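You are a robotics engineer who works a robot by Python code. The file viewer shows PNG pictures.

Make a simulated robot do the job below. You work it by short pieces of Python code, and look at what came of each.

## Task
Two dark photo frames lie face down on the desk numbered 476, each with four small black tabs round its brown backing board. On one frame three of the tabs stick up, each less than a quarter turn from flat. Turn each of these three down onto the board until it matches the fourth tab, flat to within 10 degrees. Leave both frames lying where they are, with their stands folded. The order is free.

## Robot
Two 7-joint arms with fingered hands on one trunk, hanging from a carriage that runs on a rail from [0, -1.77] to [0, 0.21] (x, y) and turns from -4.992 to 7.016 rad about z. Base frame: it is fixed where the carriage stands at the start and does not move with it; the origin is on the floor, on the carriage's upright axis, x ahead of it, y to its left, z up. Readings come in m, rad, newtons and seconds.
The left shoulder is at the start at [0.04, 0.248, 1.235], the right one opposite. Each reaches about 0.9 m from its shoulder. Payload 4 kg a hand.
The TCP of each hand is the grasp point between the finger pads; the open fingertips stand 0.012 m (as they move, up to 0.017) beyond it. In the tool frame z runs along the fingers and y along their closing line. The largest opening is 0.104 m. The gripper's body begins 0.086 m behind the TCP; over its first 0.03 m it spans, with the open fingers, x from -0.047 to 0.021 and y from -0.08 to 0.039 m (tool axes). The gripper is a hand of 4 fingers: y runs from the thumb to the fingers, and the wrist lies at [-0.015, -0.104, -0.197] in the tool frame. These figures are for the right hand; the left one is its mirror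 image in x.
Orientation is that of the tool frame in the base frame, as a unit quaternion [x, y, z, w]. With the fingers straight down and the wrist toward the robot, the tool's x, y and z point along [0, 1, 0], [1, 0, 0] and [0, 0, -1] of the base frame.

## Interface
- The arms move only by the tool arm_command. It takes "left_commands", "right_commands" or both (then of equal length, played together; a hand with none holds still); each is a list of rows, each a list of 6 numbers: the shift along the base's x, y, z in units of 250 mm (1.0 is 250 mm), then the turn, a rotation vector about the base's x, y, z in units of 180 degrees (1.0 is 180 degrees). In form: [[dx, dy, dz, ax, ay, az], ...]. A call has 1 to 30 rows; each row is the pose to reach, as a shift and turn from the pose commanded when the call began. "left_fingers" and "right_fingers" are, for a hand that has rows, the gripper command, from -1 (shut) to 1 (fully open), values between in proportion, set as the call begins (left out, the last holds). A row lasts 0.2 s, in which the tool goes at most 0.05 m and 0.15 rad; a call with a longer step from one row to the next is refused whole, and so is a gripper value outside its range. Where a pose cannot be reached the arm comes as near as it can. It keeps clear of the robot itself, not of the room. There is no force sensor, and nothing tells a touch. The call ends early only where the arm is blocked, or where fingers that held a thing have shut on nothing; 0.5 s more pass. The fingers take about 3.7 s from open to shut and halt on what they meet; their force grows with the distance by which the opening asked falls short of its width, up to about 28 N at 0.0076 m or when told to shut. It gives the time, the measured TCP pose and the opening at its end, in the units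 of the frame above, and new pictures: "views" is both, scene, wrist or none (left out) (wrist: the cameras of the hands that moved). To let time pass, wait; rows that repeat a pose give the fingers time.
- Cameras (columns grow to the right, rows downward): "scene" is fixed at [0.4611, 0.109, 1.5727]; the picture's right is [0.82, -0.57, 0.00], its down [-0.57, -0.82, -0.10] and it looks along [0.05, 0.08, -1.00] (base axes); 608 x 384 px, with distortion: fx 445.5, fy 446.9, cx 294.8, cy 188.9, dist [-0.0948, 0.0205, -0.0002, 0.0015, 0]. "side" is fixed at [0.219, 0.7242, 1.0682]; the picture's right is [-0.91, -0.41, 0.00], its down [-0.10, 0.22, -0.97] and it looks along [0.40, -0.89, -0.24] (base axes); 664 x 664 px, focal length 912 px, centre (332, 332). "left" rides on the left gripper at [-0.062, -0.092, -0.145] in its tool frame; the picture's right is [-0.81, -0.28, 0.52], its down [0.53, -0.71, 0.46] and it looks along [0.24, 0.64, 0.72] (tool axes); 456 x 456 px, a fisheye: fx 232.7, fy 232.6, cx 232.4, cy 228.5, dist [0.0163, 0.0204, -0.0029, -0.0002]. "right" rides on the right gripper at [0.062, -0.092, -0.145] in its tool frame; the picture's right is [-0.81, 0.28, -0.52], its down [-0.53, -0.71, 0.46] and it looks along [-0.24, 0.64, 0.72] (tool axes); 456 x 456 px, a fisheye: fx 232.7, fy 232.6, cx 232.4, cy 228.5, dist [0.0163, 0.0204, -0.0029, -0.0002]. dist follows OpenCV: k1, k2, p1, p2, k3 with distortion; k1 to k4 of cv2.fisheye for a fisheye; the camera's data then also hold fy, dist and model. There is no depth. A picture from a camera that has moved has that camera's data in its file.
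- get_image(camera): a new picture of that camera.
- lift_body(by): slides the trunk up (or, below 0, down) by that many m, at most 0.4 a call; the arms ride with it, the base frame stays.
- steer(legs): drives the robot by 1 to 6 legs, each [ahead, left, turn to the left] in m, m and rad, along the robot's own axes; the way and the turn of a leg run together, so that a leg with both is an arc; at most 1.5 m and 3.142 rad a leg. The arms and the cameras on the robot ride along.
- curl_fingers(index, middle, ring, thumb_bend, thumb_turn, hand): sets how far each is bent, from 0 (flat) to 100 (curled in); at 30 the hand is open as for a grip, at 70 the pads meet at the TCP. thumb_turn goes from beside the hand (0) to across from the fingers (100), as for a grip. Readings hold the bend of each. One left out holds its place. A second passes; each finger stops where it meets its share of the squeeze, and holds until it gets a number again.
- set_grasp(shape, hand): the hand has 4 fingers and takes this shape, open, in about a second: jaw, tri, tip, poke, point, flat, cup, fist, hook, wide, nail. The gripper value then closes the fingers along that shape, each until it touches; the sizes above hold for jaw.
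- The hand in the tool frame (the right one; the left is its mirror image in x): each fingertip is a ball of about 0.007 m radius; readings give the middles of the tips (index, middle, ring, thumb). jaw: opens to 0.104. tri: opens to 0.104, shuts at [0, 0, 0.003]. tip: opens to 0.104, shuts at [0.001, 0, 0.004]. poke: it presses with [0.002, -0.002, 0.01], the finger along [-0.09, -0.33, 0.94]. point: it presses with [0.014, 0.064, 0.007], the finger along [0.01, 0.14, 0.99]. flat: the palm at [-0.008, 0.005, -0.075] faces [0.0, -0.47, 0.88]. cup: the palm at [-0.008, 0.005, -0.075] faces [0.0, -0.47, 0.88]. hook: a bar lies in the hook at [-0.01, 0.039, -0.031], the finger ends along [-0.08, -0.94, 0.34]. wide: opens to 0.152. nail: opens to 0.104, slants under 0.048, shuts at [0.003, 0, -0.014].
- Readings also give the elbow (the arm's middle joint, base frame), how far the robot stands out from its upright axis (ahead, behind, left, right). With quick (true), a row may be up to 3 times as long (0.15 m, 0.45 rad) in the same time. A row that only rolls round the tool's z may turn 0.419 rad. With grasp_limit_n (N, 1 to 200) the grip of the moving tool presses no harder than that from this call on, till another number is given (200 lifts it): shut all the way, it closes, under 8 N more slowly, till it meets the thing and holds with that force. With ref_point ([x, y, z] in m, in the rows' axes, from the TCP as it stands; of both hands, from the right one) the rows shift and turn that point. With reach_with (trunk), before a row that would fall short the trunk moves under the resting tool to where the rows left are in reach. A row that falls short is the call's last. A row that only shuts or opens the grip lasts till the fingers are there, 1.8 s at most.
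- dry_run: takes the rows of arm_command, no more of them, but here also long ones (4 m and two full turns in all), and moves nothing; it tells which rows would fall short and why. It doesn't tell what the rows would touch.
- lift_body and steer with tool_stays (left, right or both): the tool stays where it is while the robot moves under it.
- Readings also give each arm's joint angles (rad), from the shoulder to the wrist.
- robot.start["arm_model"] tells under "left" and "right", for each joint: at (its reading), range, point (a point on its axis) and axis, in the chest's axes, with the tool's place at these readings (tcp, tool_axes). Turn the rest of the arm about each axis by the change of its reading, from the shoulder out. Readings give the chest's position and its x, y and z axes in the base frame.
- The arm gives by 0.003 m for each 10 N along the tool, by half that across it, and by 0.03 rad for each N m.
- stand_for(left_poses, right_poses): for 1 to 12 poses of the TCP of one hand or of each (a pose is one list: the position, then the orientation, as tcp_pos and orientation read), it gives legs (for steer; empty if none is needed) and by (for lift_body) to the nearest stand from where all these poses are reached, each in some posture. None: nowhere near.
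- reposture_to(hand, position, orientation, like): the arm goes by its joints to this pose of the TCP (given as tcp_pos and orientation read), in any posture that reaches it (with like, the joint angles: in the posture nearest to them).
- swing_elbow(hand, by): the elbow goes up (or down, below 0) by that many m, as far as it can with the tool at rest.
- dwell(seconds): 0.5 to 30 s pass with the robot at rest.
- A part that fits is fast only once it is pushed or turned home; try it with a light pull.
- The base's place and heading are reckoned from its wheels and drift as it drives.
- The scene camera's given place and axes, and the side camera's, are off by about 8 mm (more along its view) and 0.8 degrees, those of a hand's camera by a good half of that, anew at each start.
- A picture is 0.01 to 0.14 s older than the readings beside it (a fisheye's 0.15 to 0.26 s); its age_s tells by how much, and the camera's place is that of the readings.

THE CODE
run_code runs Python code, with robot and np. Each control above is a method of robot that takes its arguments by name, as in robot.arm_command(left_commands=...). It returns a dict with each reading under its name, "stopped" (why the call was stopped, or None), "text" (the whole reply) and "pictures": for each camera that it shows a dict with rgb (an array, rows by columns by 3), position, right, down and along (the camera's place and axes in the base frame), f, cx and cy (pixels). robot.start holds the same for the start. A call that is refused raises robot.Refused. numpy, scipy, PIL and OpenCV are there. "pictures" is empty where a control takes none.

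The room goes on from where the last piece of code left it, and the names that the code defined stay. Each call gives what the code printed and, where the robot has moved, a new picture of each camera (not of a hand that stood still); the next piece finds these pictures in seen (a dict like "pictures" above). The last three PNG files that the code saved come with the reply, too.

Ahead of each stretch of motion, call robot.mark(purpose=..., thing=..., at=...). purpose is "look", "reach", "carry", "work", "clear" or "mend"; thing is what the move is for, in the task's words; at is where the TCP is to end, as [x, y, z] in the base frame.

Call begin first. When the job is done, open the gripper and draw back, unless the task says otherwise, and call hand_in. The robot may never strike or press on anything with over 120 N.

Request:
begin()

```text
The code runs in /workdir/runs/start0.
t: 0.0
left_tcp_pos: [0.4261, 0.3189, 0.9817]
left_orientation: [0.707, 0.707, 0.001, 0.0]
left_width: 0.1039
left_shape: jaw
left_bend: [30.0, 30.0, 30.0, 30.0, 97.0]
left_fingertips: [[-0.0057, 0.058, 0.0036], [0.0108, 0.0588, 0.0045], [0.0279, 0.0593, -0.0008], [0.0, -0.0579, 0.0025]]
left_joint angles: [-0.093, 0.843, 0.122, 2.412, 0.682, -1.538, 0.527]
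left_elbow: [0.0501, 0.4898, 1.0207]
right_tcp_pos: [0.4582, -0.0354, 1.0183]
right_orientation: [0.707, 0.707, 0.0, -0.001]
right_width: 0.1037
right_shape: jaw
right_bend: [30.0, 30.0, 30.0, 30.0, 97.0]
right_fingertips: [[0.0057, 0.0579, 0.0032], [-0.0106, 0.0587, 0.0038], [-0.0279, 0.0594, 0.0002], [0.0008, -0.0593, 0.0017]]
right_joint angles: [0.48, 0.049, -0.653, 2.168, -0.068, -2.005, 0.623]
right_elbow: [0.2116, -0.2454, 0.9595]
trunk travel left (down, up): [-0.357, 0.406]
robot x, y, heading: [0.0032, 0.003, 0.002]
stands out: [0.534, 0.094, 0.576, 0.323]
chest position: [-0.0004, 0.0004, 1.2347]
chest axes: [[1.0, 0.0, 0.0], [0.0, 1.0, 0.0], [0.0, 0.0, 1.0]]
at 0 s; pictures: scene, right, left, side
```

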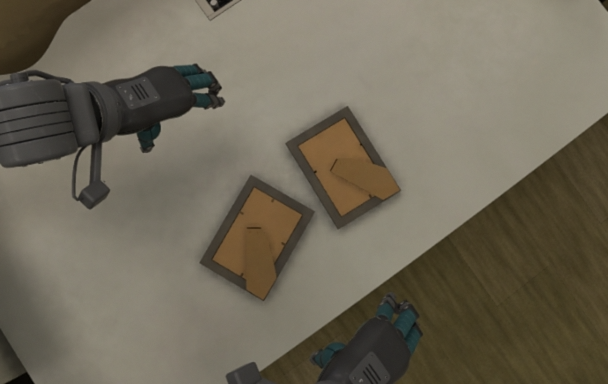

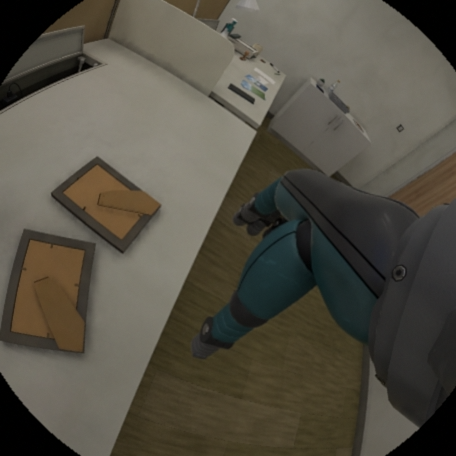

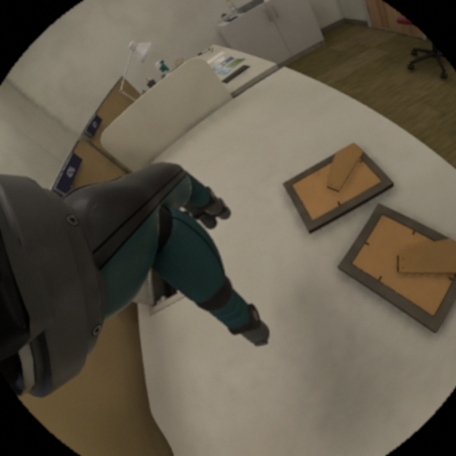

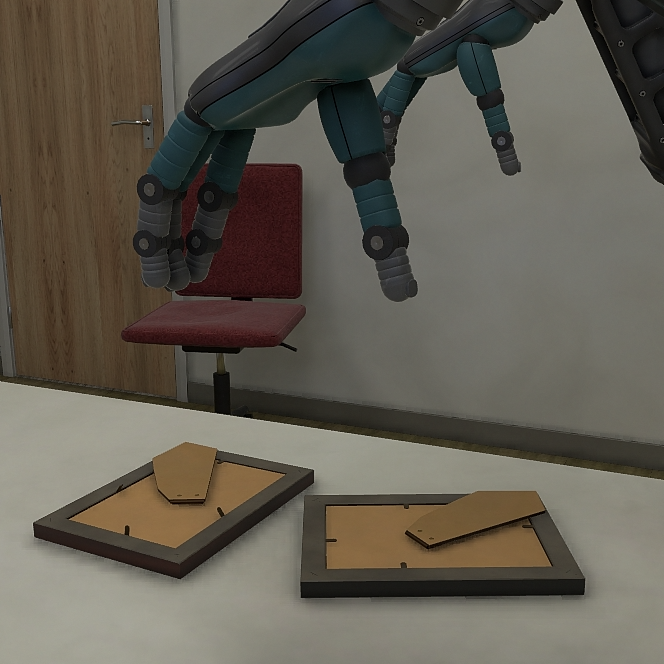

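```python
from PIL import Image
import cv2
P=robot.start['pictures']
for k,v in P.items():
    print(k,{a:b for a,b in v.items() if a!='rgb'})
def crop(img,box,s,name):
    im=Image.fromarray(img).crop(box); im=im.resize((im.width*s,im.height*s),Image.BICUBIC); im.save(name)
crop(P['side']['rgb'],(20,420,330,600),4,'a.png')
crop(P['side']['rgb'],(290,460,600,620),4,'b.png')
crop(P['scene']['rgb'],(190,95,420,310),5,'c.png')
print(robot.start['arm_model'])
```

```text
scene {'position': array([0.4611, 0.109 , 1.5727]), 'right': array([ 0.8217, -0.5699,  0.    ]), 'down': array([-0.5673, -0.818 , -0.0953]), 'along': array([ 0.0543,  0.0783, -0.9954]), 'f': 445.5, 'cx': 294.8, 'cy': 188.9, 'fy': 446.9, 'dist': array([-0.0948,  0.0205, -0.0002,  0.0015,  0.    ]), 'model': 'radial', 'age_s': 0.105}
right {'position': array([0.3667, 0.0281, 1.1624]), 'right': array([ 0.274 , -0.811 ,  0.5169]), 'down': array([-0.7139, -0.5316, -0.4557]), 'along': array([ 0.6444, -0.2441, -0.7247]), 'f': 232.7, 'cx': 232.4, 'cy': 228.5, 'fy': 232.6, 'dist': array([ 0.0163,  0.0204, -0.0029, -0.0002]), 'model': 'fisheye', 'age_s': 0.255}
left {'position': array([0.3347, 0.2578, 1.1283]), 'right': array([-0.2748, -0.8102, -0.5177]), 'down': array([-0.7126,  0.5331, -0.4561]), 'along': array([ 0.6455,  0.2437, -0.7238]), 'f': 232.7, 'cx': 232.4, 'cy': 228.5, 'fy': 232.6, 'dist': array([ 0.0163,  0.0204, -0.0029, -0.0002]), 'model': 'fisheye', 'age_s': 0.232}
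side {'position': array([0.219 , 0.7242, 1.0682]), 'right': array([-0.9123, -0.4094,  0.    ]), 'down': array([-0.0965,  0.2151, -0.9718]), 'along': array([ 0.3979, -0.8866, -0.2358]), 'f': 912.2, 'cx': 332.0, 'cy': 332.0, 'age_s': 0.062}
{'left': {'at': [-0.09233, 0.84317, 0.1227, 2.4117, 0.68277, -1.53729, 0.52639], 'range': [[-1.15192, 2.96706], [-0.40143, 2.56563], [-2.56563, 2.56563], [0.03491, 2.51327], [-2.86234, 2.86234], [-2.00713, 2.00713], [-3.00197, 3.00197]], 'point': [[0.04, 0.1765, 0.0], [0.04, 0.2483, 0.0], [0.034, 0.321, -0.0645], [0.0507, 0.4931, -0.2149], [0.1522, 0.4538, -0.173], [0.322, 0.3337, -0.0551], [0.3551, 0.3337, -0.099]], 'axis': [[0.0, -1.0, 0.0], [0.9957, 0.0, -0.0923], [0.0614, -0.7467, 0.6623], [0.0535, -0.6602, -0.7492], [-0.7103, 0.5022, -0.4933], [-0.4013, -0.8646, -0.3024], [-0.6018, 0.0, 0.7986]], 'slides': [False, False, False, False, False, False, False], 'tcp': [0.4264, 0.3187, -0.2524], 'tool_axes': [[0.0, 1.0, 0.0001], [1.0, 0.0, 0.0], [0.0, 0.0001, -1.0]]}, 'right': {'at': [0.48084, 0.04922, -0.65258, 2.16718, -0.06737, -2.00521, 0.62326], 'range': [[-1.15192, 2.96706], [-0.40143, 2.56563], [-2.56563, 2.56563], [0.03491, 2.51327], [-2.86234, 2.86234], [-2.00713, 2.00713], [-3.00197, 3.00197]], 'point': [[0.04, -0.1765, 0.0], [0.04, -0.2483, 0.0], [0.0849, -0.2531, -0.0862], [0.212, -0.2456, -0.2768], [0.2738, -0.1768, -0.2058], [0.3539, -0.0503, -0.0195], [0.387, -0.0503, -0.0634]], 'axis': [[0.0, -1.0, 0.0], [-0.8866, 0.0, -0.4625], [0.4619, -0.0493, -0.8856], [0.5203, -0.7936, 0.3155], [0.3349, 0.5295, 0.7794], [0.4662, -0.812, 0.3513], [0.6018, 0.0001, -0.7986]], 'slides': [False, False, False, False, False, False, False], 'tcp': [0.4583, -0.0352, -0.2168], 'tool_axes': [[0.0, 1.0, 0.0001], [1.0, 0.0, 0.0], [0.0, 0.0001, -1.0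]]}}
at 0 s; pictures: a.png, b.png, c.png
```

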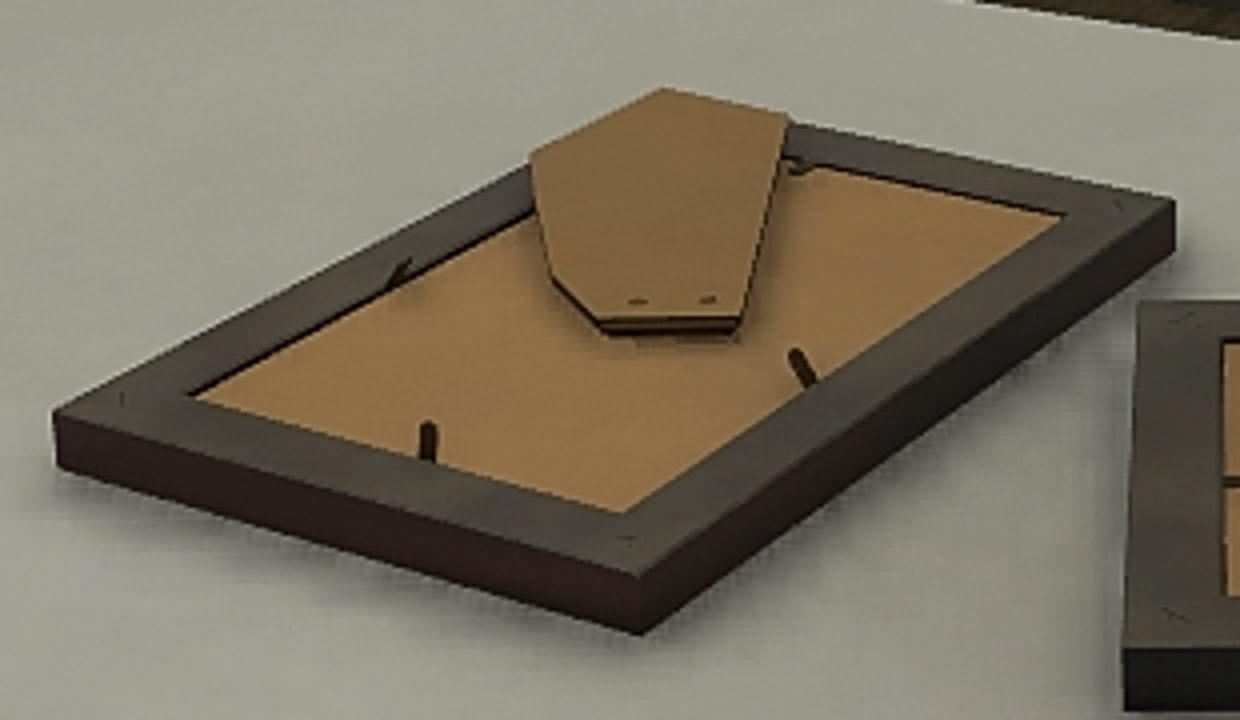

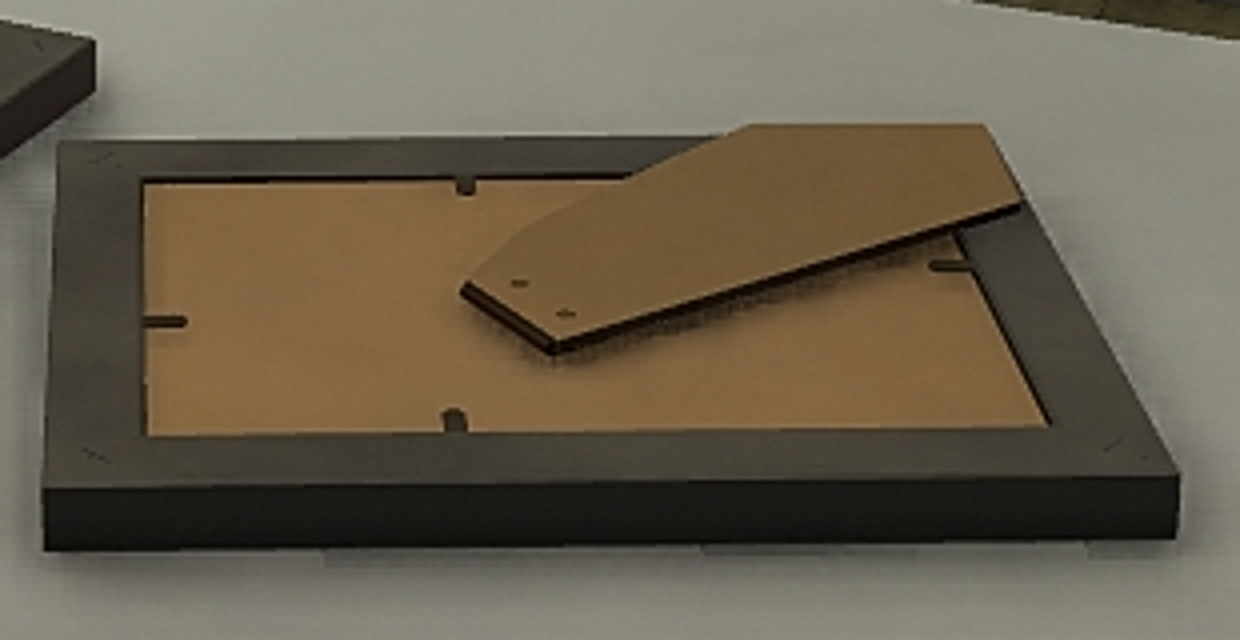

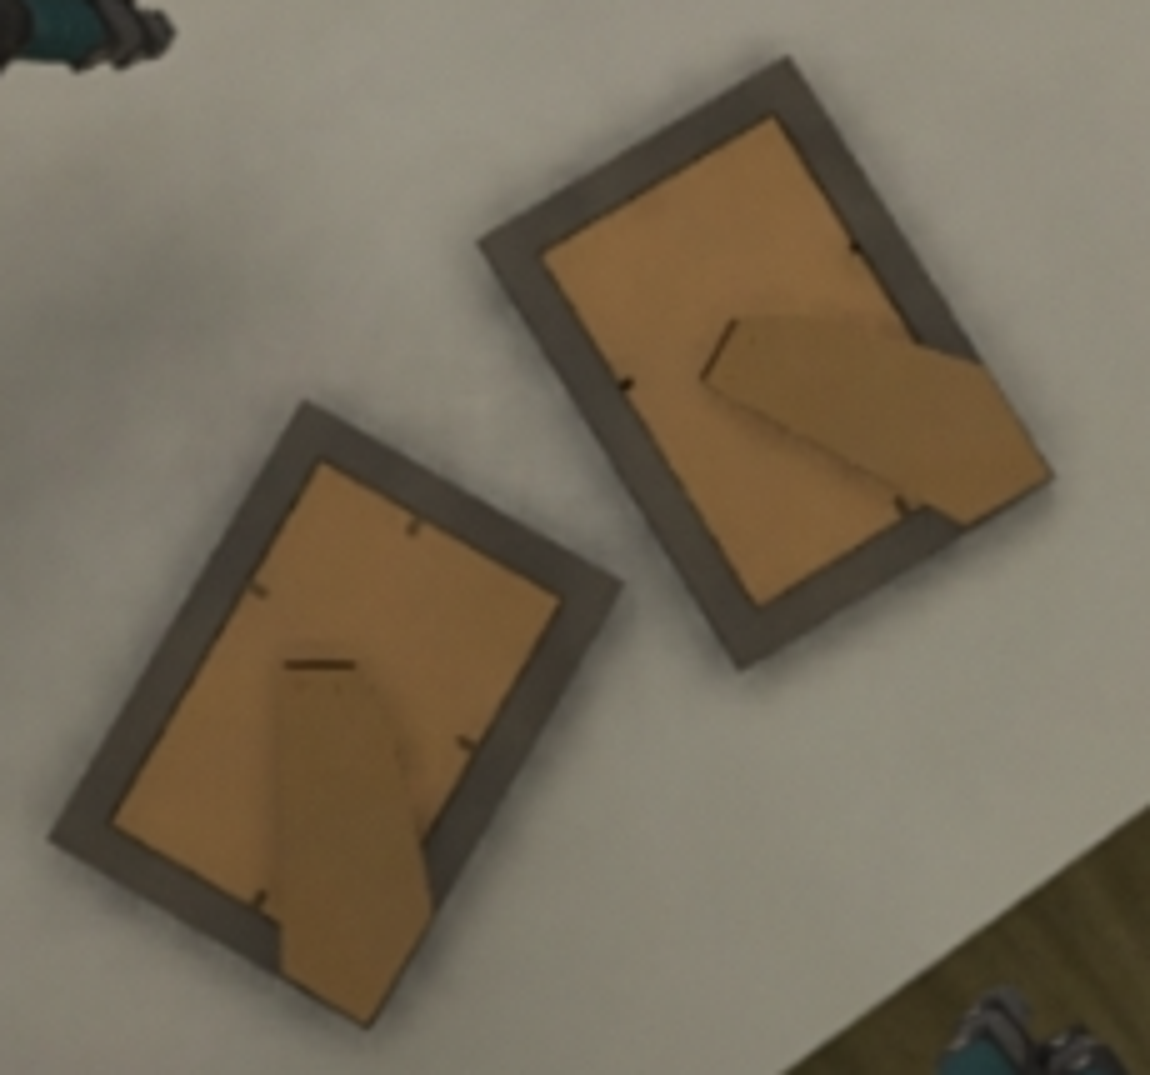

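```python
def avg(cam,n=8):
    ims=[];
    for i in range(n):
        r=robot.get_image(camera=cam); p=r['pictures'][cam]; ims.append(p['rgb'].astype(float))
    p=dict(p); p['rgb']=np.mean(ims,0); p['sd']=np.std(ims,0).mean()
    return p
A={c:avg(c) for c in ['scene','side','left','right']}
for c in A: print(c,A[c]['sd'],A[c]['position'],A[c]['along'])
def crop(img,box,s,name,gain=1.0):
    a=np.clip(np.asarray(img,float)*gain,0,255).astype(np.uint8)
    im=Image.fromarray(a).crop(box); im=im.resize((im.width*s,im.height*s),Image.BICUBIC); im.save(name)
crop(A['right']['rgb'],(0,145,180,365),6,'a.png',1.5)
crop(A['left']['rgb'],(270,130,456,345),6,'b.png',1.5)
crop(A['scene']['rgb'],(275,95,415,240),8,'c.png',1.5)
```

```text
scene 0.6906391021010965 [0.4611 0.109  1.5727] [ 0.0543  0.0783 -0.9954]
side 0.7149169621621155 [0.219  0.7242 1.0682] [ 0.3979 -0.8866 -0.2358]
left 3.221249485466799 [0.3347 0.2578 1.1283] [ 0.6455  0.2437 -0.7238]
right 2.9398857046981823 [0.3667 0.0281 1.1624] [ 0.6444 -0.2441 -0.7247]
at 0 s; pictures: a.png, b.png, c.png
```

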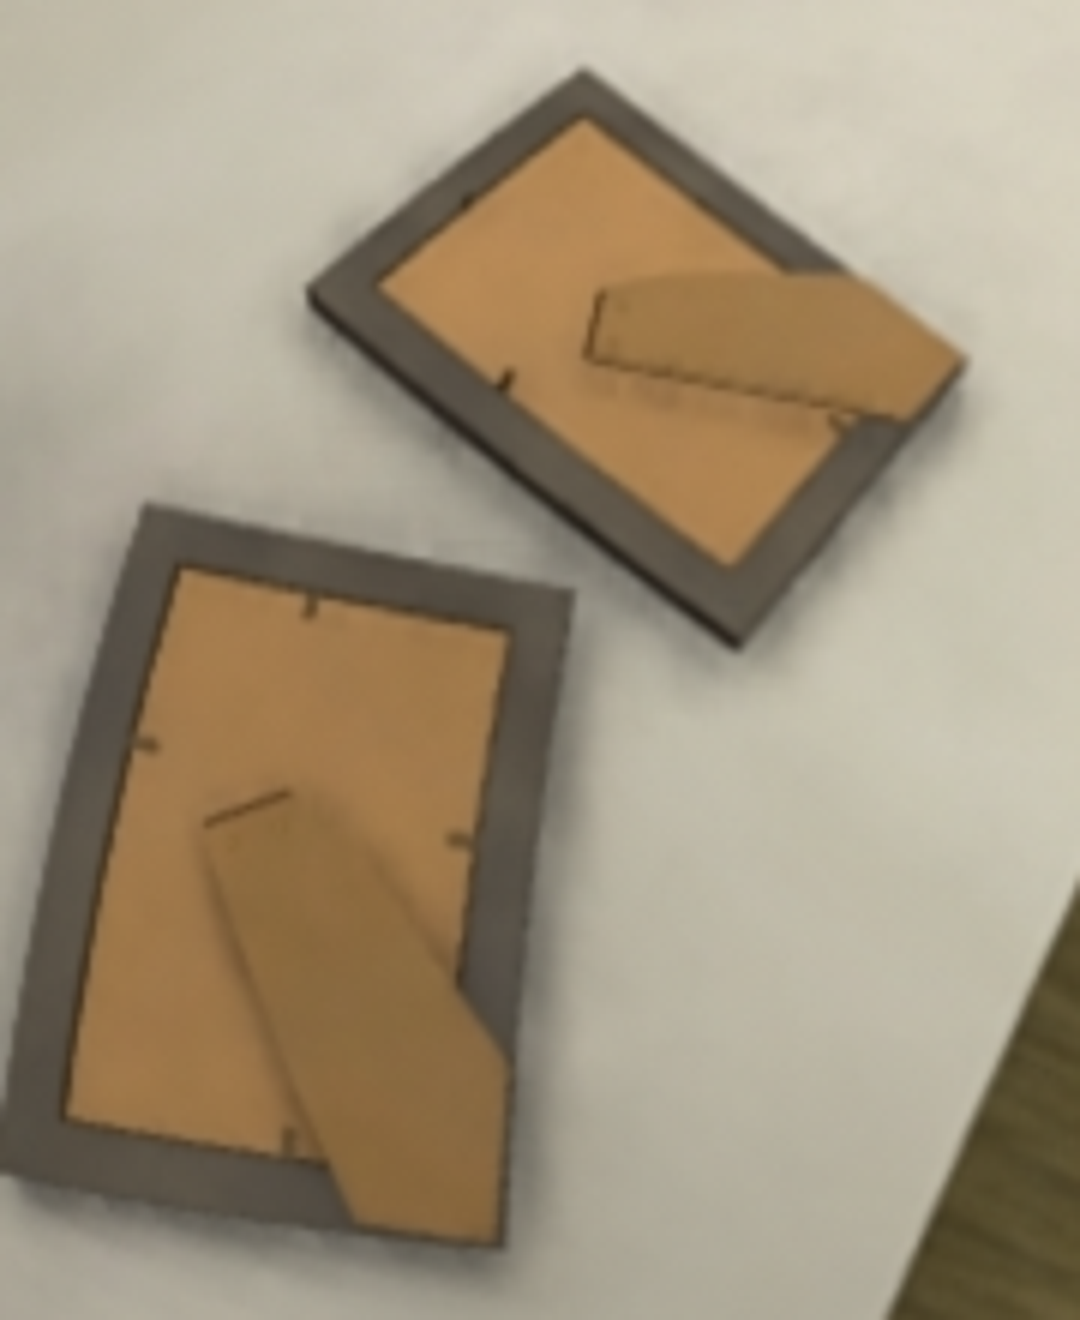

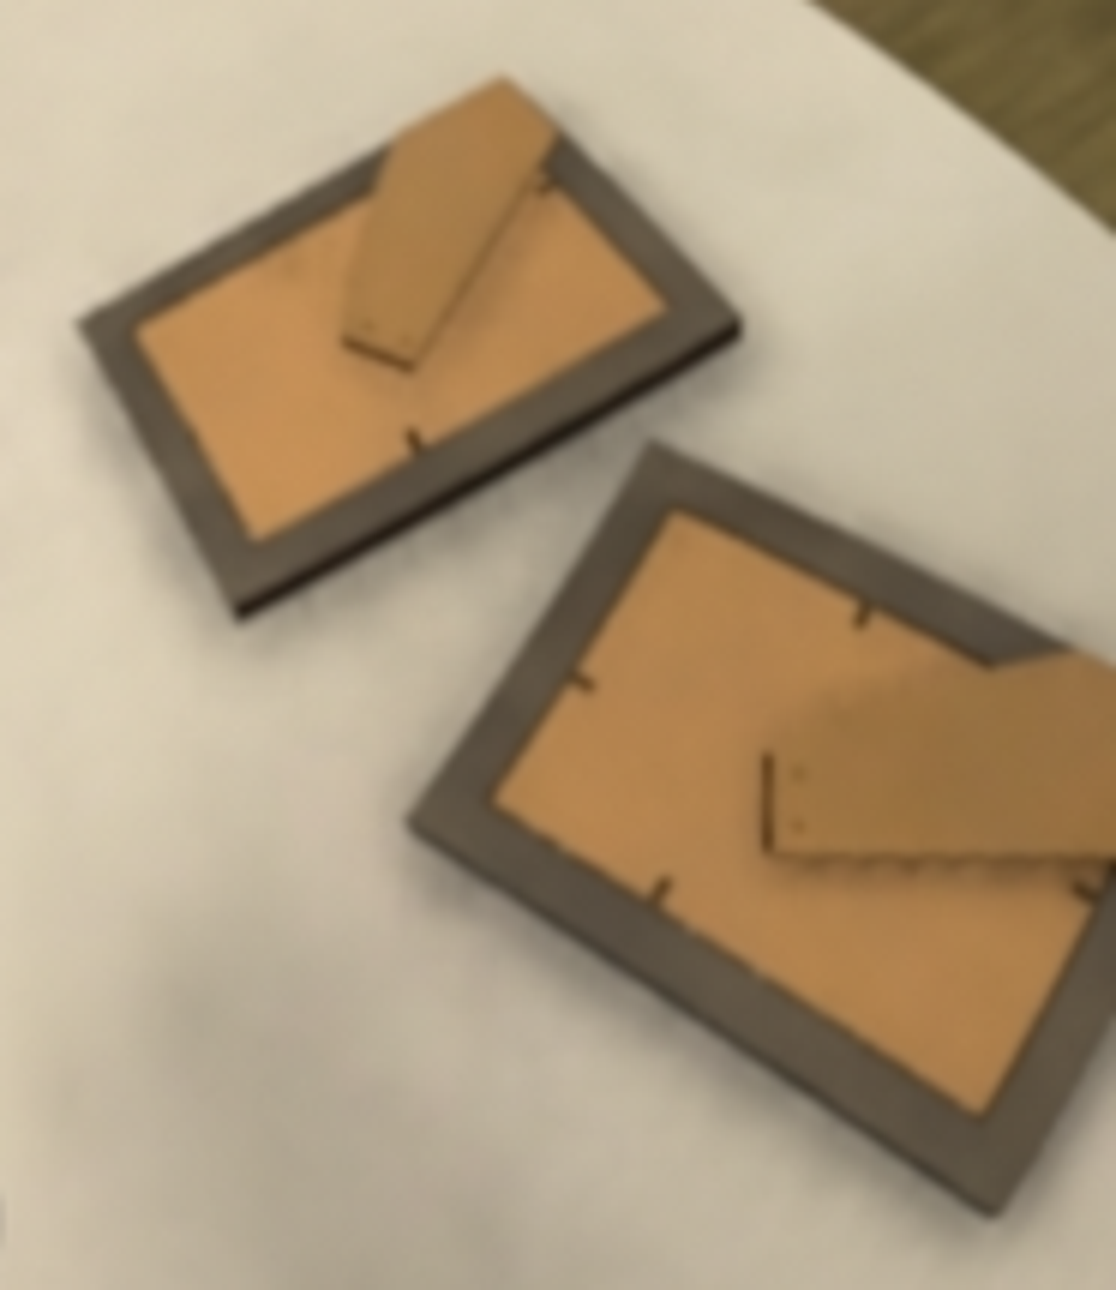

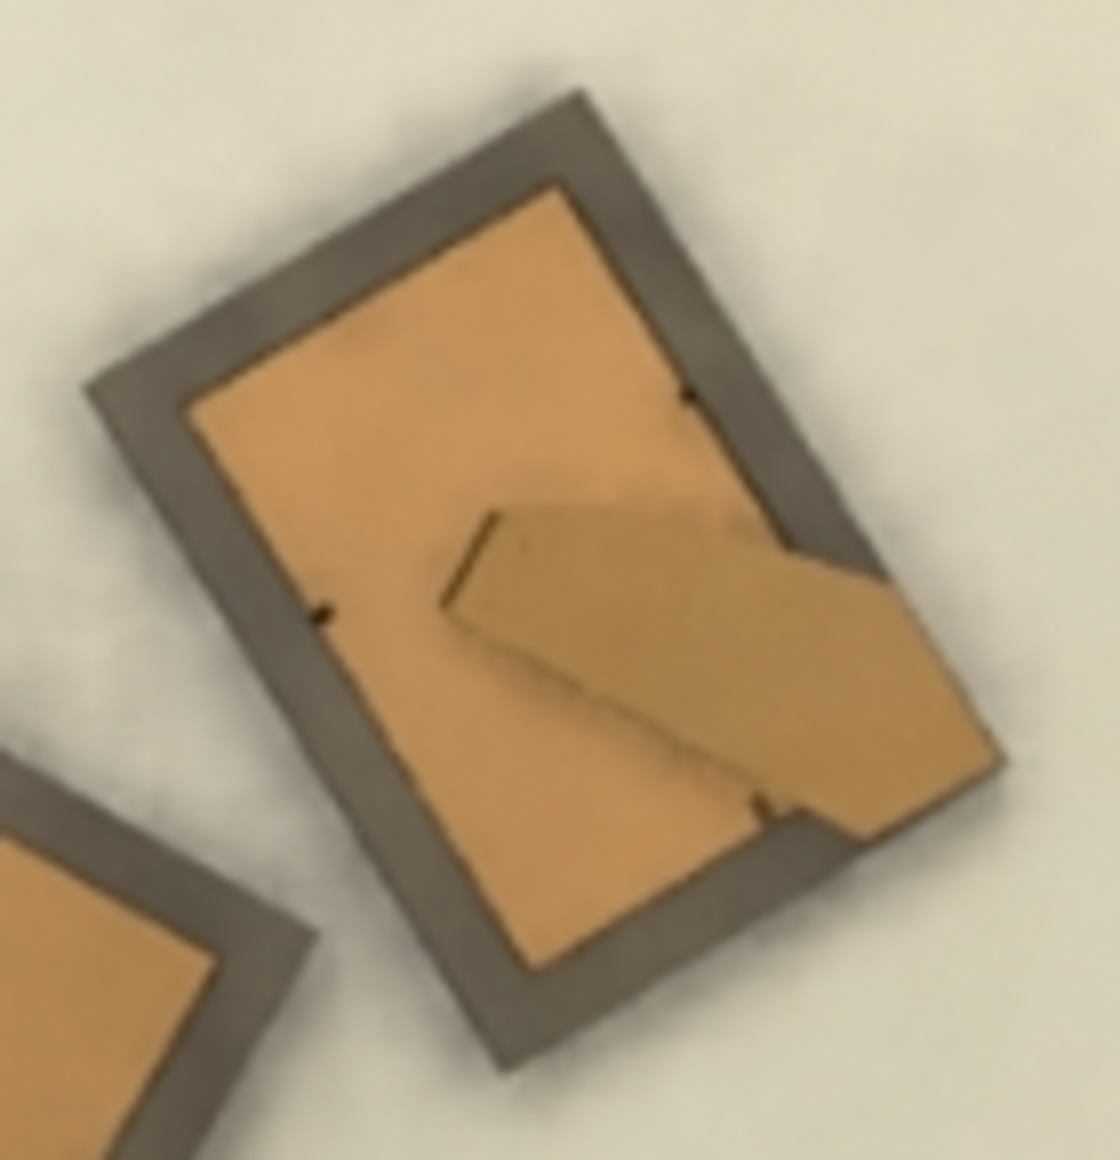

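```python
from scipy.spatial.transform import Rotation as Rot
from scipy.optimize import least_squares
np.set_printoptions(precision=4,suppress=True,linewidth=150)
def camRt(p,d=None):
    R=np.array([p['right'],p['down'],p['along']]).T
    u,s,vt=np.linalg.svd(R); R=u@vt
    t=np.array(p['position'],float)
    if d is not None:
        t=t+R@d[:3]; R=R@Rot.from_rotvec(d[3:]).as_matrix()
    return R,t
def proj(p,X,d=None):
    R,t=camRt(p,d); Xc=(np.atleast_2d(X)-t)@R
    fx=p['f']; fy=p.get('fy',fx); m=p.get('model')
    if m=='fisheye':
        r=np.hypot(Xc[:,0],Xc[:,1]); th=np.arctan2(r,Xc[:,2]); k=p['dist']
        td=th*(1+k[0]*th**2+k[1]*th**4+k[2]*th**6+k[3]*th**8)
        x=Xc[:,0]/r*td; y=Xc[:,1]/r*td
    else:
        x=Xc[:,0]/Xc[:,2]; y=Xc[:,1]/Xc[:,2]
        if m=='radial':
            k1,k2,p1,p2,k3=p['dist']; r2=x*x+y*y; g=1+k1*r2+k2*r2**2+k3*r2**3
            x,y=x*g+2*p1*x*y+p2*(r2+2*x*x), y*g+p1*(r2+2*y*y)+2*p2*x*y
    return np.c_[fx*x+p['cx'],fy*y+p['cy']]
S=robot.start
def tips(r,h):
    return np.array(r[h+'_tcp_pos'])+Rot.from_quat(r[h+'_orientation']).apply(np.array(r[h+'_fingertips']))
for h in ['left','right']:
    for c in ['side','scene',h]:
        print(h,c,proj(A[c],tips(S,h)).round(1).tolist())
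from PIL import ImageDraw
def cropm(img,box,s,name,gain=1.0,pts=None,lines=None):
    a=np.clip(np.asarray(img,float)*gain,0,255).astype(np.uint8)
    im=Image.fromarray(a).crop(box); im=im.resize((im.width*s,im.height*s),Image.BICUBIC)
    dr=ImageDraw.Draw(im)
    if pts is not None:
        for u,v in pts:
            x=(u-box[0])*s;y=(v-box[1])*s
            dr.ellipse([x-2,y-2,x+2,y+2],fill=(255,0,0))
    if lines is not None:
        for L in lines:
            dr.line([((u-box[0])*s,(v-box[1])*s) for u,v in L],fill=(0,255,0))
    if name: im.save(name)
    return im
T=np.r_[tips(S,'left'),tips(S,'right')]
cropm(A['side']['rgb'],(120,90,540,320),3,'a.png',1.8,proj(A['side'],T))
cropm(A['side']['rgb'],(100,440,250,550),8,'b.png',1.8)
cropm(A['scene']['rgb'],(0,0,608,384),2,'c.png',1.5,proj(A['scene'],T))
```

```text
left side [[195.3, 282.8], [176.9, 289.6], [156.7, 285.0], [393.9, 300.8]]
left scene [[224.0, 98.9], [218.1, 89.3], [210.9, 78.1], [151.6, 143.1]]
left left [[223.7, 219.5], [210.3, 228.7], [193.3, 235.2], [259.9, 342.2]]
right side [[374.9, 173.1], [380.8, 172.7], [387.0, 167.6], [508.7, 174.6]]
right scene [[395.0, 298.4], [403.0, 308.7], [412.2, 320.4], [320.0, 357.2]]
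right right [[244.9, 219.1], [258.2, 228.1], [274.3, 235.4], [208.8, 344.3]]
at 0 s; pictures: a.png, b.png, c.png
```

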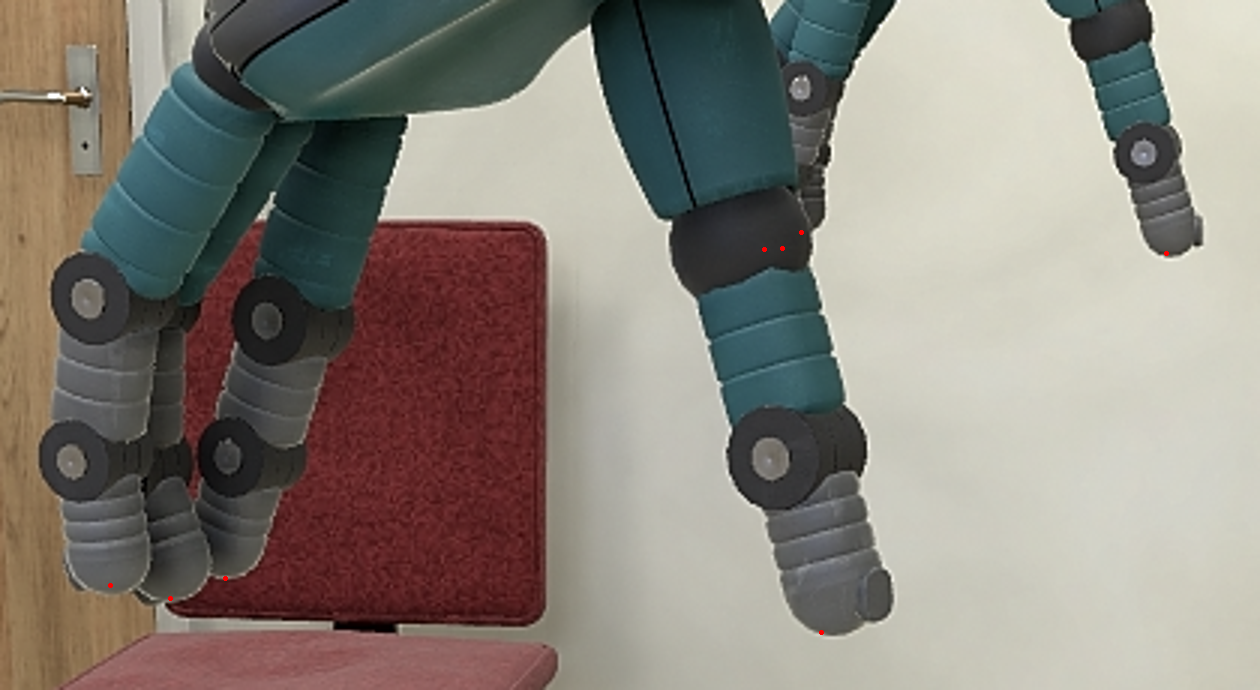

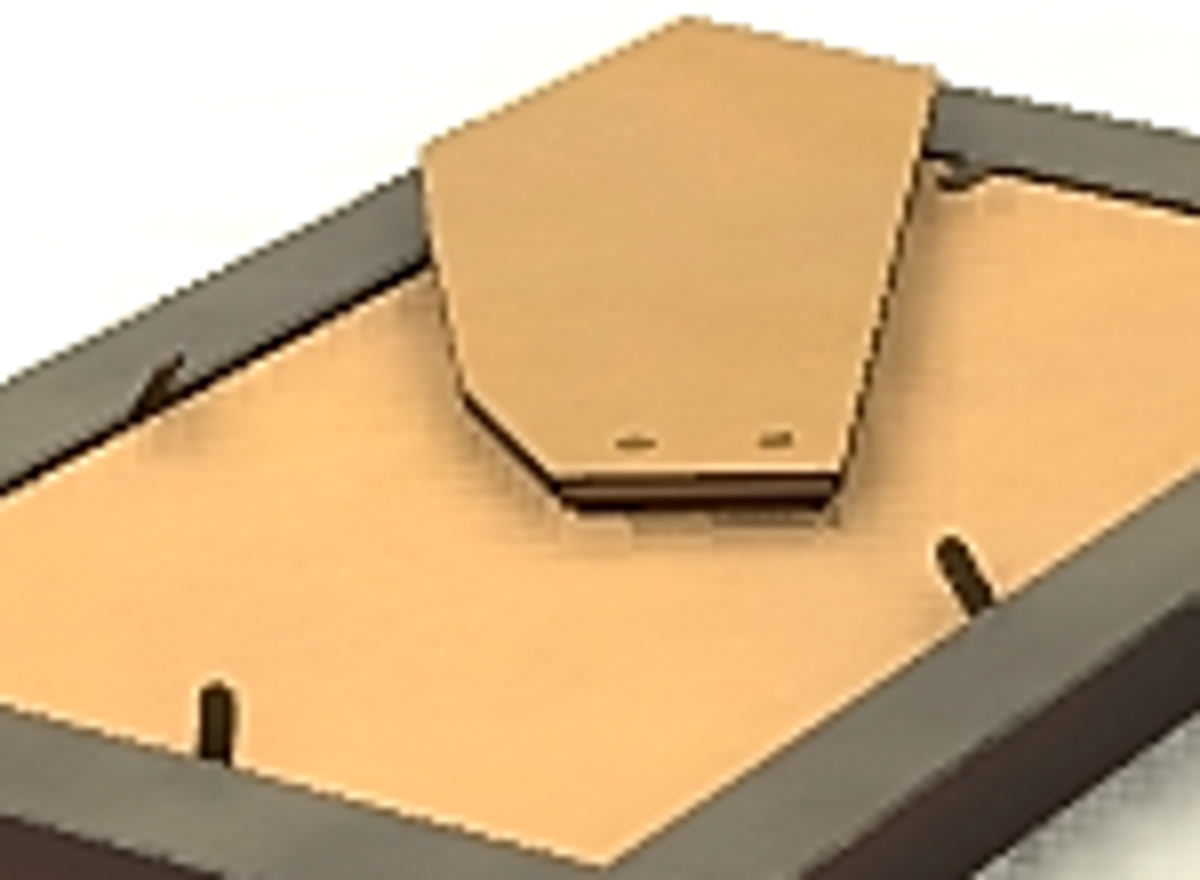

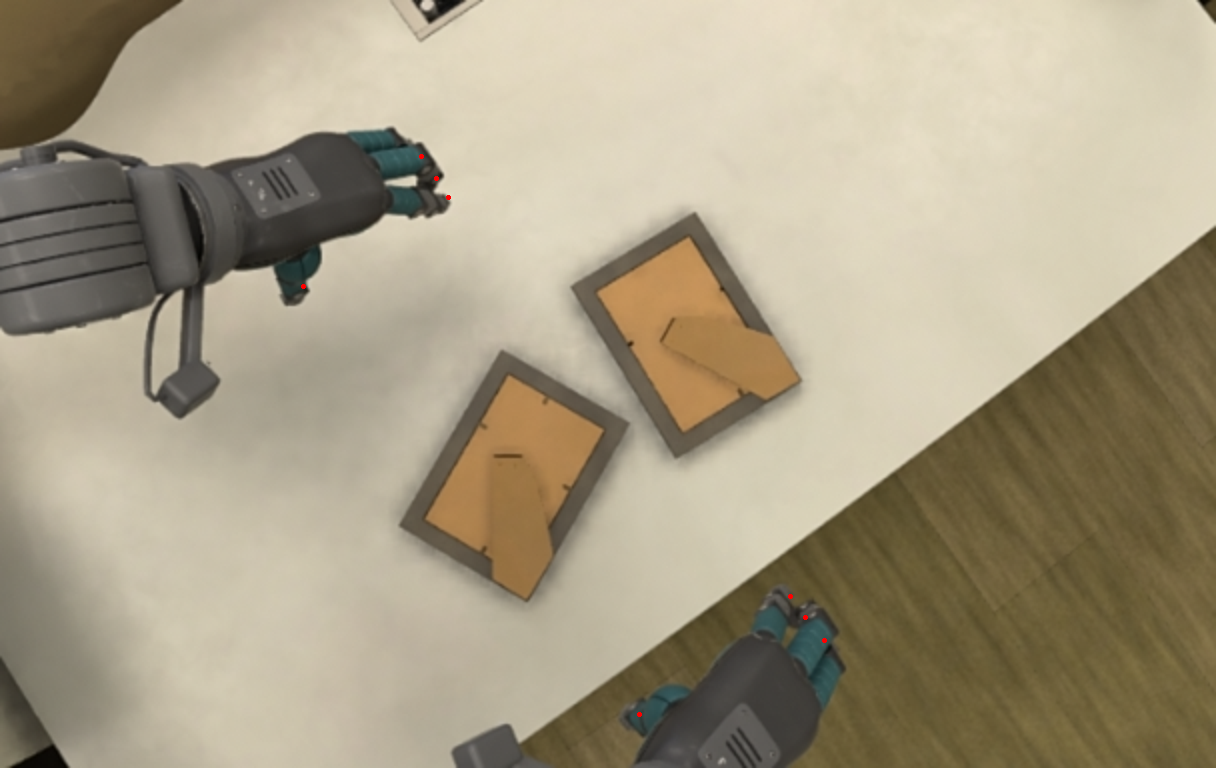

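```python
def px(o,s,d): return {k:(o[0]+v[0]/s,o[1]+v[1]/s) for k,v in d.items()}
obs={}
obs['scene']={**px((275,95),8,dict(O1=(581,88),O2=(82,388),O3=(506,1074),I1=(557,180),I2=(184,409),I3=(535,975))),
  **px((190,95),5,dict(Q1=(305,399),Q2=(625,582),Q3=(47,838),J1=(321,458),J2=(562,599),J3=(110,824)))}
obs['side']={**px((20,420),4,dict(O1=(53,412),O2=(640,574),O3=(1176,200),O1b=(57,466),O2b=(640,636),O3b=(1175,250),I1=(185,394),I2=(624,514),I3=(1067,213))),
  **px((290,460),4,dict(Q1=(43,488),Q2=(58,142),Q3=(1180,474),Q1b=(44,550),Q3b=(1178,538),J1=(145,436),J2=(140,177),J3=(1054,426)))}
obs['right']=px((0,145),6,dict(O1=(584,66),O2=(306,288),O3=(738,638),I1=(585,113),I2=(376,287),I3=(729,571),Q1=(146,502),Q2=(576,591),J1=(177,563),J2=(512,629),J3=(62,1119)))
obs['left']=px((270,130),6,dict(O1=(76,321),O2=(238,606),O3=(742,316),I1=(132,328),I2=(257,545),I3=(670,306),Q1=(405,822),Q2=(652,437),Q3=(994,1215),J1=(488,802),J2=(675,506),J3=(982,1120)))
tipobs=[('side',tips(S,'left')[i],(120+u/3,90+v/3)) for i,(u,v) in enumerate([(226,540),(171,560),(108,552),(832,587)])]+[('side',tips(S,'right')[3],(120+1169/3,90+231/3))]
cams=['scene','side','left','right']
def model(q):
    x1,y1,a1,x2,y2,a2,z,W,L,b,h=q[:11]
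    out={}
    for (o,i,x,y,a) in [('O','I',x1,y1,a1),('Q','J',x2,y2,a2)]:
        R=Rot.from_rotvec([0,0,a]).as_matrix(); c=np.array([x,y,z])
        sg={'1':(1,1),'2':(-1,1),'3':(-1,-1),'4':(1,-1)} if o=='O' else {'2':(1,1),'1':(-1,1),'3':(-1,-1),'4':(1,-1)}
        for k,(sx,sy) in sg.items():
            out[o+k]=c+R@[sx*W/2,sy*L/2,0]; out[o+k+'b']=out[o+k]-[0,0,h]
            out[i+k]=c+R@[sx*(W/2-b),sy*(L/2-b),0]
    return out
def res(q):
    M=model(q); r=[]
    for j,c in enumerate(cams):
        d=q[11+6*j:17+6*j]
        ks=list(obs[c]); r+=list(((proj(A[c],np.array([M[k] for k in ks]),d)-np.array([obs[c][k] for k in ks]))/0.4).ravel())
        f=1 if j<2 else 0.55
        r+=list(d/(np.array([.005,.005,.009,.008,.008,.008])*f))
        for cc,X,uv in tipobs:
            if cc==c: r+=list((proj(A[c],X,d)[0]-uv)/1.5)
    return np.array(r)
q0=np.r_[0.6,0.15,0,0.4,0.13,-1.1,0.85,.12,.17,.015,.01,np.zeros(24)]
sol=least_squares(res,q0); q=sol.x
cov=np.linalg.inv(sol.jac.T@sol.jac)
print(q[:11],np.sqrt(np.diag(cov))[:11],q[11:].reshape(4,6),2*sol.cost,len(sol.fun),sep='\n')
print(sol.fun.round(1))
D={c:q[11+6*j:17+6*j] for j,c in enumerate(cams)}
M=model(q)
for k in M: print(k,M[k])
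```

```text
[ 0.6067  0.1539 -0.0728  0.4046  0.1405 -1.1409  0.7641  0.1354  0.1847  0.0164  0.0113]
[0.0015 0.0021 0.0025 0.0009 0.002  0.0026 0.0013 0.0007 0.0009 0.0001 0.0002]
[[ 0.0023 -0.0013 -0.0005  0.0019  0.0029  0.0138]
 [-0.0022  0.0056  0.0058 -0.0016  0.0021  0.0062]
 [-0.0007  0.003  -0.0056 -0.0088 -0.001  -0.0019]
 [ 0.001   0.0004  0.0014 -0.0016  0.0013 -0.0014]]
67.5308238190028
138
[-0.1  0.1  0.7 -0.8  0.5  0.   0.5  0.9 -0.5 -0.  -1.3 -0.4 -0.4 -0.5  0.2  0.2  0.2  0.6 -0.4  0.5  0.9  0.1 -0.4 -0.7  0.5 -0.3 -0.1  0.2  0.4
  1.7 -0.2 -0.5 -0.1  0.2 -0.7  0.3  0.5  0.7  1.8 -0.6  0.3  0.1 -1.4  0.4 -1.4 -0.8  0.9  0.2  0.1 -0.6  0.   0.5  0.3  0.4  0.1 -0.  -1.  -0.3
 -0.5  0.1  0.9 -0.   0.3  0.3 -0.4  1.1  0.6 -0.2  0.3  0.8  0.   0.7 -0.1  0.7  0.3 -0.8 -0.2  0.8  0.  -2.   0.1  0.4 -2.3  1.6  0.8  0.2  0.4
  0.   0.3 -0.8  0.4  0.   0.1 -0.4 -0.5  0.6  1.6  0.2  0.3  0.1 -0.1 -0.4 -1.  -0.8 -0.2  1.1 -1.1 -2.  -0.2 -0.4 -0.   0.3 -0.5  0.   1.9  1.
 -0.1  0.5 -0.4 -0.6  0.7 -0.6 -1.   0.2 -0.6 -0.9  0.5  0.8 -0.5  0.7 -0.  -1.3  0.4  0.1  0.3 -0.4  0.3 -0.3]
O1 [0.6809 0.2411 0.7641]
O1b [0.6809 0.2411 0.7528]
I1 [0.6633 0.2259 0.7641]
O2 [0.5459 0.251  0.7641]
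O2b [0.5459 0.251  0.7528]
I2 [0.5611 0.2334 0.7641]
O3 [0.5324 0.0667 0.7641]
O3b [0.5324 0.0667 0.7528]
I3 [0.55   0.0819 0.7641]
O4 [0.6675 0.0569 0.7641]
O4b [0.6675 0.0569 0.7528]
I4 [0.6523 0.0745 0.7641]
Q2 [0.5168 0.1174 0.7641]
Q2b [0.5168 0.1174 0.7528]
J2 [0.495  0.1255 0.7641]
Q1 [0.4603 0.2405 0.7641]
Q1b [0.4603 0.2405 0.7528]
J1 [0.4522 0.2187 0.7641]
Q3 [0.2924 0.1635 0.7641]
Q3b [0.2924 0.1635 0.7528]
J3 [0.3142 0.1554 0.7641]
Q4 [0.3488 0.0404 0.7641]
Q4b [0.3488 0.0404 0.7528]
J4 [0.3569 0.0622 0.7641]
at 0 s; pictures: none, as the robot has not moved
```

```python
def back(p,uv,z,d=None,x0=(.55,.15)):
    s=least_squares(lambda x:proj(p,[x[0],x[1],z],d)[0]-np.array(uv),x0); return np.r_[s.x,z]
C1=np.array([q[0],q[1],q[6]]); R1=Rot.from_rotvec([0,0,q[2]]).as_matrix()
C2=np.array([q[3],q[4],q[6]]); R2=Rot.from_rotvec([0,0,q[5]]).as_matrix()
print('inner half',q[7]/2-q[9],q[8]/2-q[9])
for z in [0,-0.001,-0.002]:
  print(z)
  for n,uv in px((290,460),4,dict(Nt=(187,322),Nb=(143,322),St=(929,266),Sb=(972,266),Wt=(453,408),Wb=(456,432),Et=(466,195),Eb=(465,178))).items():
    print(n,(back(A['side'],uv,q[6]+z,D['side'])-C2)@R2,end='; ')
  print()
for n,uv in px((190,95),5,dict(Nt=(410,535),Wt=(268,595),Et=(457,739),St=(265,892))).items():
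    print(n,(back(A['scene'],uv,q[6]-0.001,D['scene'])-C2)@R2)
def tri(ob):
    s=least_squares(lambda X:np.concatenate([proj(A[c],X,D[c])[0]-np.array(uv) for c,uv in ob.items()]),C1); return s.x,s.fun
def o(c,u,v):
    b={'side':((100,440),8),'scene':((275,95),8),'right':((0,145),6),'left':((270,130),6)}[c]; return (b[0][0]+u/b[1],b[0][1]+v/b[1])
for n,ob in dict(Wt=dict(side=o('side',945,537),scene=o('scene',333,610),right=o('right',510,369),left=o('left',410,429)),
                 Et=dict(side=o('side',180,357),scene=o('scene',681,398)),
                 Nt=dict(side=o('side',217,682),right=o('right',466,196)),
                 St=dict(side=o('side',950,187),scene=o('scene',755,795),right=o('right',831,416)),
                 h1=dict(side=o('side',555,475),scene=o('scene',498,512),right=o('right',603,290),left=o('left',344,337)),
                 h2=dict(side=o('side',838,471),scene=o('scene',445,604),right=o('right',590,357),left=o('left',412,365)),
                 s1=dict(side=o('side',422,150),scene=o('scene',890,583),right=o('right',858,275),left=o('left',397,135)),
                 s2=dict(side=o('side',688,15),scene=o('scene',1005,763),right=o('right',966,358),left=o('left',503,74)),
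                 ).items():
    X,f=tri(ob); print(n,X,(X-C1)@R1,f.round(1))
for n,uv in dict(Nb=o('side',215,765),Wb=o('side',985,610),Eb=o('side',143,412)).items():
    X=back(A['side'],uv,q[6],D['side']); print(n,X,(X-C1)@R1)
a=cropm(A['side']['rgb'],(105,475,135,505),16,None,1.6);b=cropm(A['side']['rgb'],(112,515,142,545),16,None,1.3);c=cropm(A['side']['rgb'],(205,497,235,527),16,None,1.3)
im=Image.new('RGB',(1440,480)); [im.paste(x,(480*i,0)) for i,x in enumerate([a,b,c])]; im.save('a.png')
```

```text
inner half 0.0512599967762723 0.07591508907256486
0
Nt [-0.0101  0.0681  0.    ]; Nb [-0.0099  0.0759  0.    ]; St [ 0.0091 -0.0679  0.    ]; Sb [ 0.009  -0.0757  0.    ]; Wt [-0.0427  0.0237  0.    ]; Wb [-0.051  0.024  0.   ]; Et [0.0416 0.0139 0.    ]; Eb [0.0493 0.0134 0.    ]; 
-0.001
Nt [-0.0081  0.0681 -0.001 ]; Nb [-0.0079  0.0759 -0.001 ]; St [ 0.0112 -0.0684 -0.001 ]; Sb [ 0.011  -0.0763 -0.001 ]; Wt [-0.0408  0.0236 -0.001 ]; Wb [-0.0491  0.0238 -0.001 ]; Et [ 0.0438  0.0137 -0.001 ]; Eb [ 0.0515  0.0132 -0.001 ]; 
-0.002
Nt [-0.0061  0.0681 -0.002 ]; Nb [-0.0059  0.0759 -0.002 ]; St [ 0.0133 -0.0689 -0.002 ]; Sb [ 0.0131 -0.0768 -0.002 ]; Wt [-0.0389  0.0234 -0.002 ]; Wb [-0.0473  0.0236 -0.002 ]; Et [ 0.0459  0.0135 -0.002 ]; Eb [ 0.0537  0.0129 -0.002 ]; 
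Nt [-0.0089  0.0683 -0.001 ]
Wt [-0.0429  0.0237 -0.001 ]
Et [ 0.0428  0.013  -0.001 ]
St [ 0.0101 -0.0691 -0.001 ]
Wt [0.5612 0.1752 0.7707] [-0.0469  0.0179  0.0066] [-0.1 -0.1 -0.1 -0.1  0.1  0.3  0.1  0.1]
Et [0.6543 0.1678 0.7701] [0.0465 0.0173 0.006 ] [-0.2 -0.  -0.1  0.3]
Nt [0.6037 0.2301 0.7719] [-0.0085  0.0758  0.0078] [ 0.1  0.1  0.1 -0.3]
St [0.6153 0.0845 0.7637] [ 0.0137 -0.0686 -0.0004] [-0.3 -0.1 -0.1  0.3 -0.2  0.4]
h1 [0.6067 0.1719 0.7674] [-0.0013  0.018   0.0033] [ 0.4  0.1  0.3 -0.5  0.2 -0.3 -0.1  0.2]
h2 [0.5825 0.1603 0.7674] [-0.0246  0.0046  0.0033] [-0.3 -0.   0.   0.7 -0.4 -0.2  0.3  0.1]
s1 [0.6684 0.1062 0.7676] [ 0.065  -0.0431  0.0035] [-0.3 -0.1 -0.4  0.2  0.2  0.2  0.1 -0.1]
s2 [0.6655 0.0581 0.7668] [ 0.0656 -0.0913  0.0027] [-0.2  0.1 -0.5 -0.   0.3 -0.2  0.6 -0.2]
Nb [0.604  0.2309 0.7641] [-0.0082  0.0765  0.    ]
Wb [0.5568 0.1755 0.7641] [-0.0513  0.0179  0.    ]
Eb [0.6581 0.1692 0.7641] [0.0502 0.019  0.    ]
at 0 s; pictures: a.png
```

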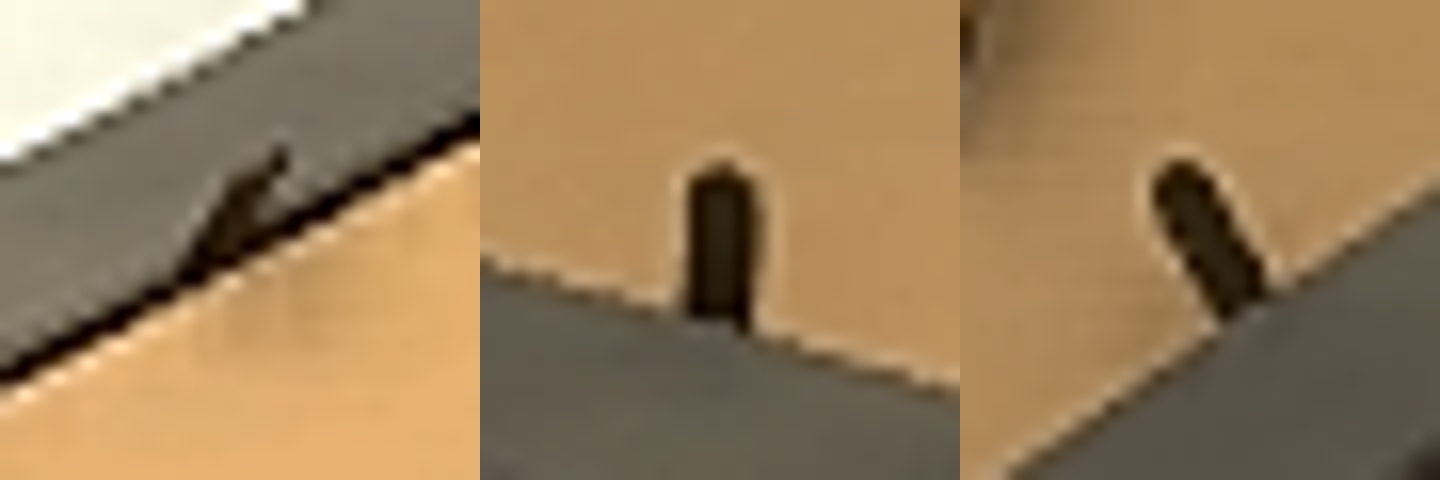

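```python
hN=C1+R1@[-0.0085,0.076,-0.0005]; hW=C1+R1@[-0.0513,0.0179,-0.0005]; hE=C1+R1@[0.0513,0.0175,-0.0005]
print(hN,hW,hE)
robot.mark(purpose="reach",thing="raised tab on the frame's short side",at=[float(hN[0]),float(hN[1]+0.008),0.795])
r=robot.set_grasp(shape='poke',hand='left'); print(r['text'])
B={c:avg(c,4) for c in ['side','left','scene']}
T=tips(r,'left')
cropm(B['side']['rgb'],(130,80,440,320),4,'a.png',1.8,proj(B['side'],T,D['side']))
cropm(B['left']['rgb'],(100,130,400,400),4,'b.png',1.5,proj(B['left'],T,D['left']))
```

```text
[0.6037 0.2303 0.7636] [0.5568 0.1755 0.7636] [0.6591 0.1676 0.7636]
t: 1.6
left_tcp_pos: [0.426, 0.3189, 0.9818]
left_orientation: [0.707, 0.707, 0.001, 0.0]
left_width: 0.0
left_shape: poke
left_bend: [65.0, 92.0, 92.0, 100.0, 93.0]
left_fingertips: [[-0.0019, 0.0083, 0.0045], [0.009, -0.0033, -0.0454], [0.0247, -0.0076, -0.05], [-0.0127, 0.001, -0.0372]]
left_joint angles: [-0.093, 0.843, 0.124, 2.412, 0.682, -1.538, 0.527]
left_elbow: [0.0501, 0.4898, 1.0207]
right_tcp_pos: [0.4582, -0.0354, 1.0183]
right_orientation: [0.707, 0.707, 0.0, -0.001]
right_width: 0.1037
right_shape: jaw
right_bend: [30.0, 30.0, 30.0, 30.0, 97.0]
right_fingertips: [[0.0057, 0.0579, 0.0032], [-0.0106, 0.0587, 0.0038], [-0.0279, 0.0594, 0.0002], [0.0008, -0.0593, 0.0017]]
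right_joint angles: [0.48, 0.049, -0.653, 2.168, -0.068, -2.005, 0.623]
right_elbow: [0.2116, -0.2454, 0.9595]
trunk travel left (down, up): [-0.357, 0.406]
robot x, y, heading: [0.0032, 0.003, 0.002]
stands out: [0.534, 0.094, 0.576, 0.323]
chest position: [-0.0004, 0.0004, 1.2347]
chest axes: [[1.0, 0.0, 0.0], [0.0, 1.0, 0.0], [0.0, 0.0, 1.0]]
at 2 s; pictures: scene, left, side, a.png, b.png
```

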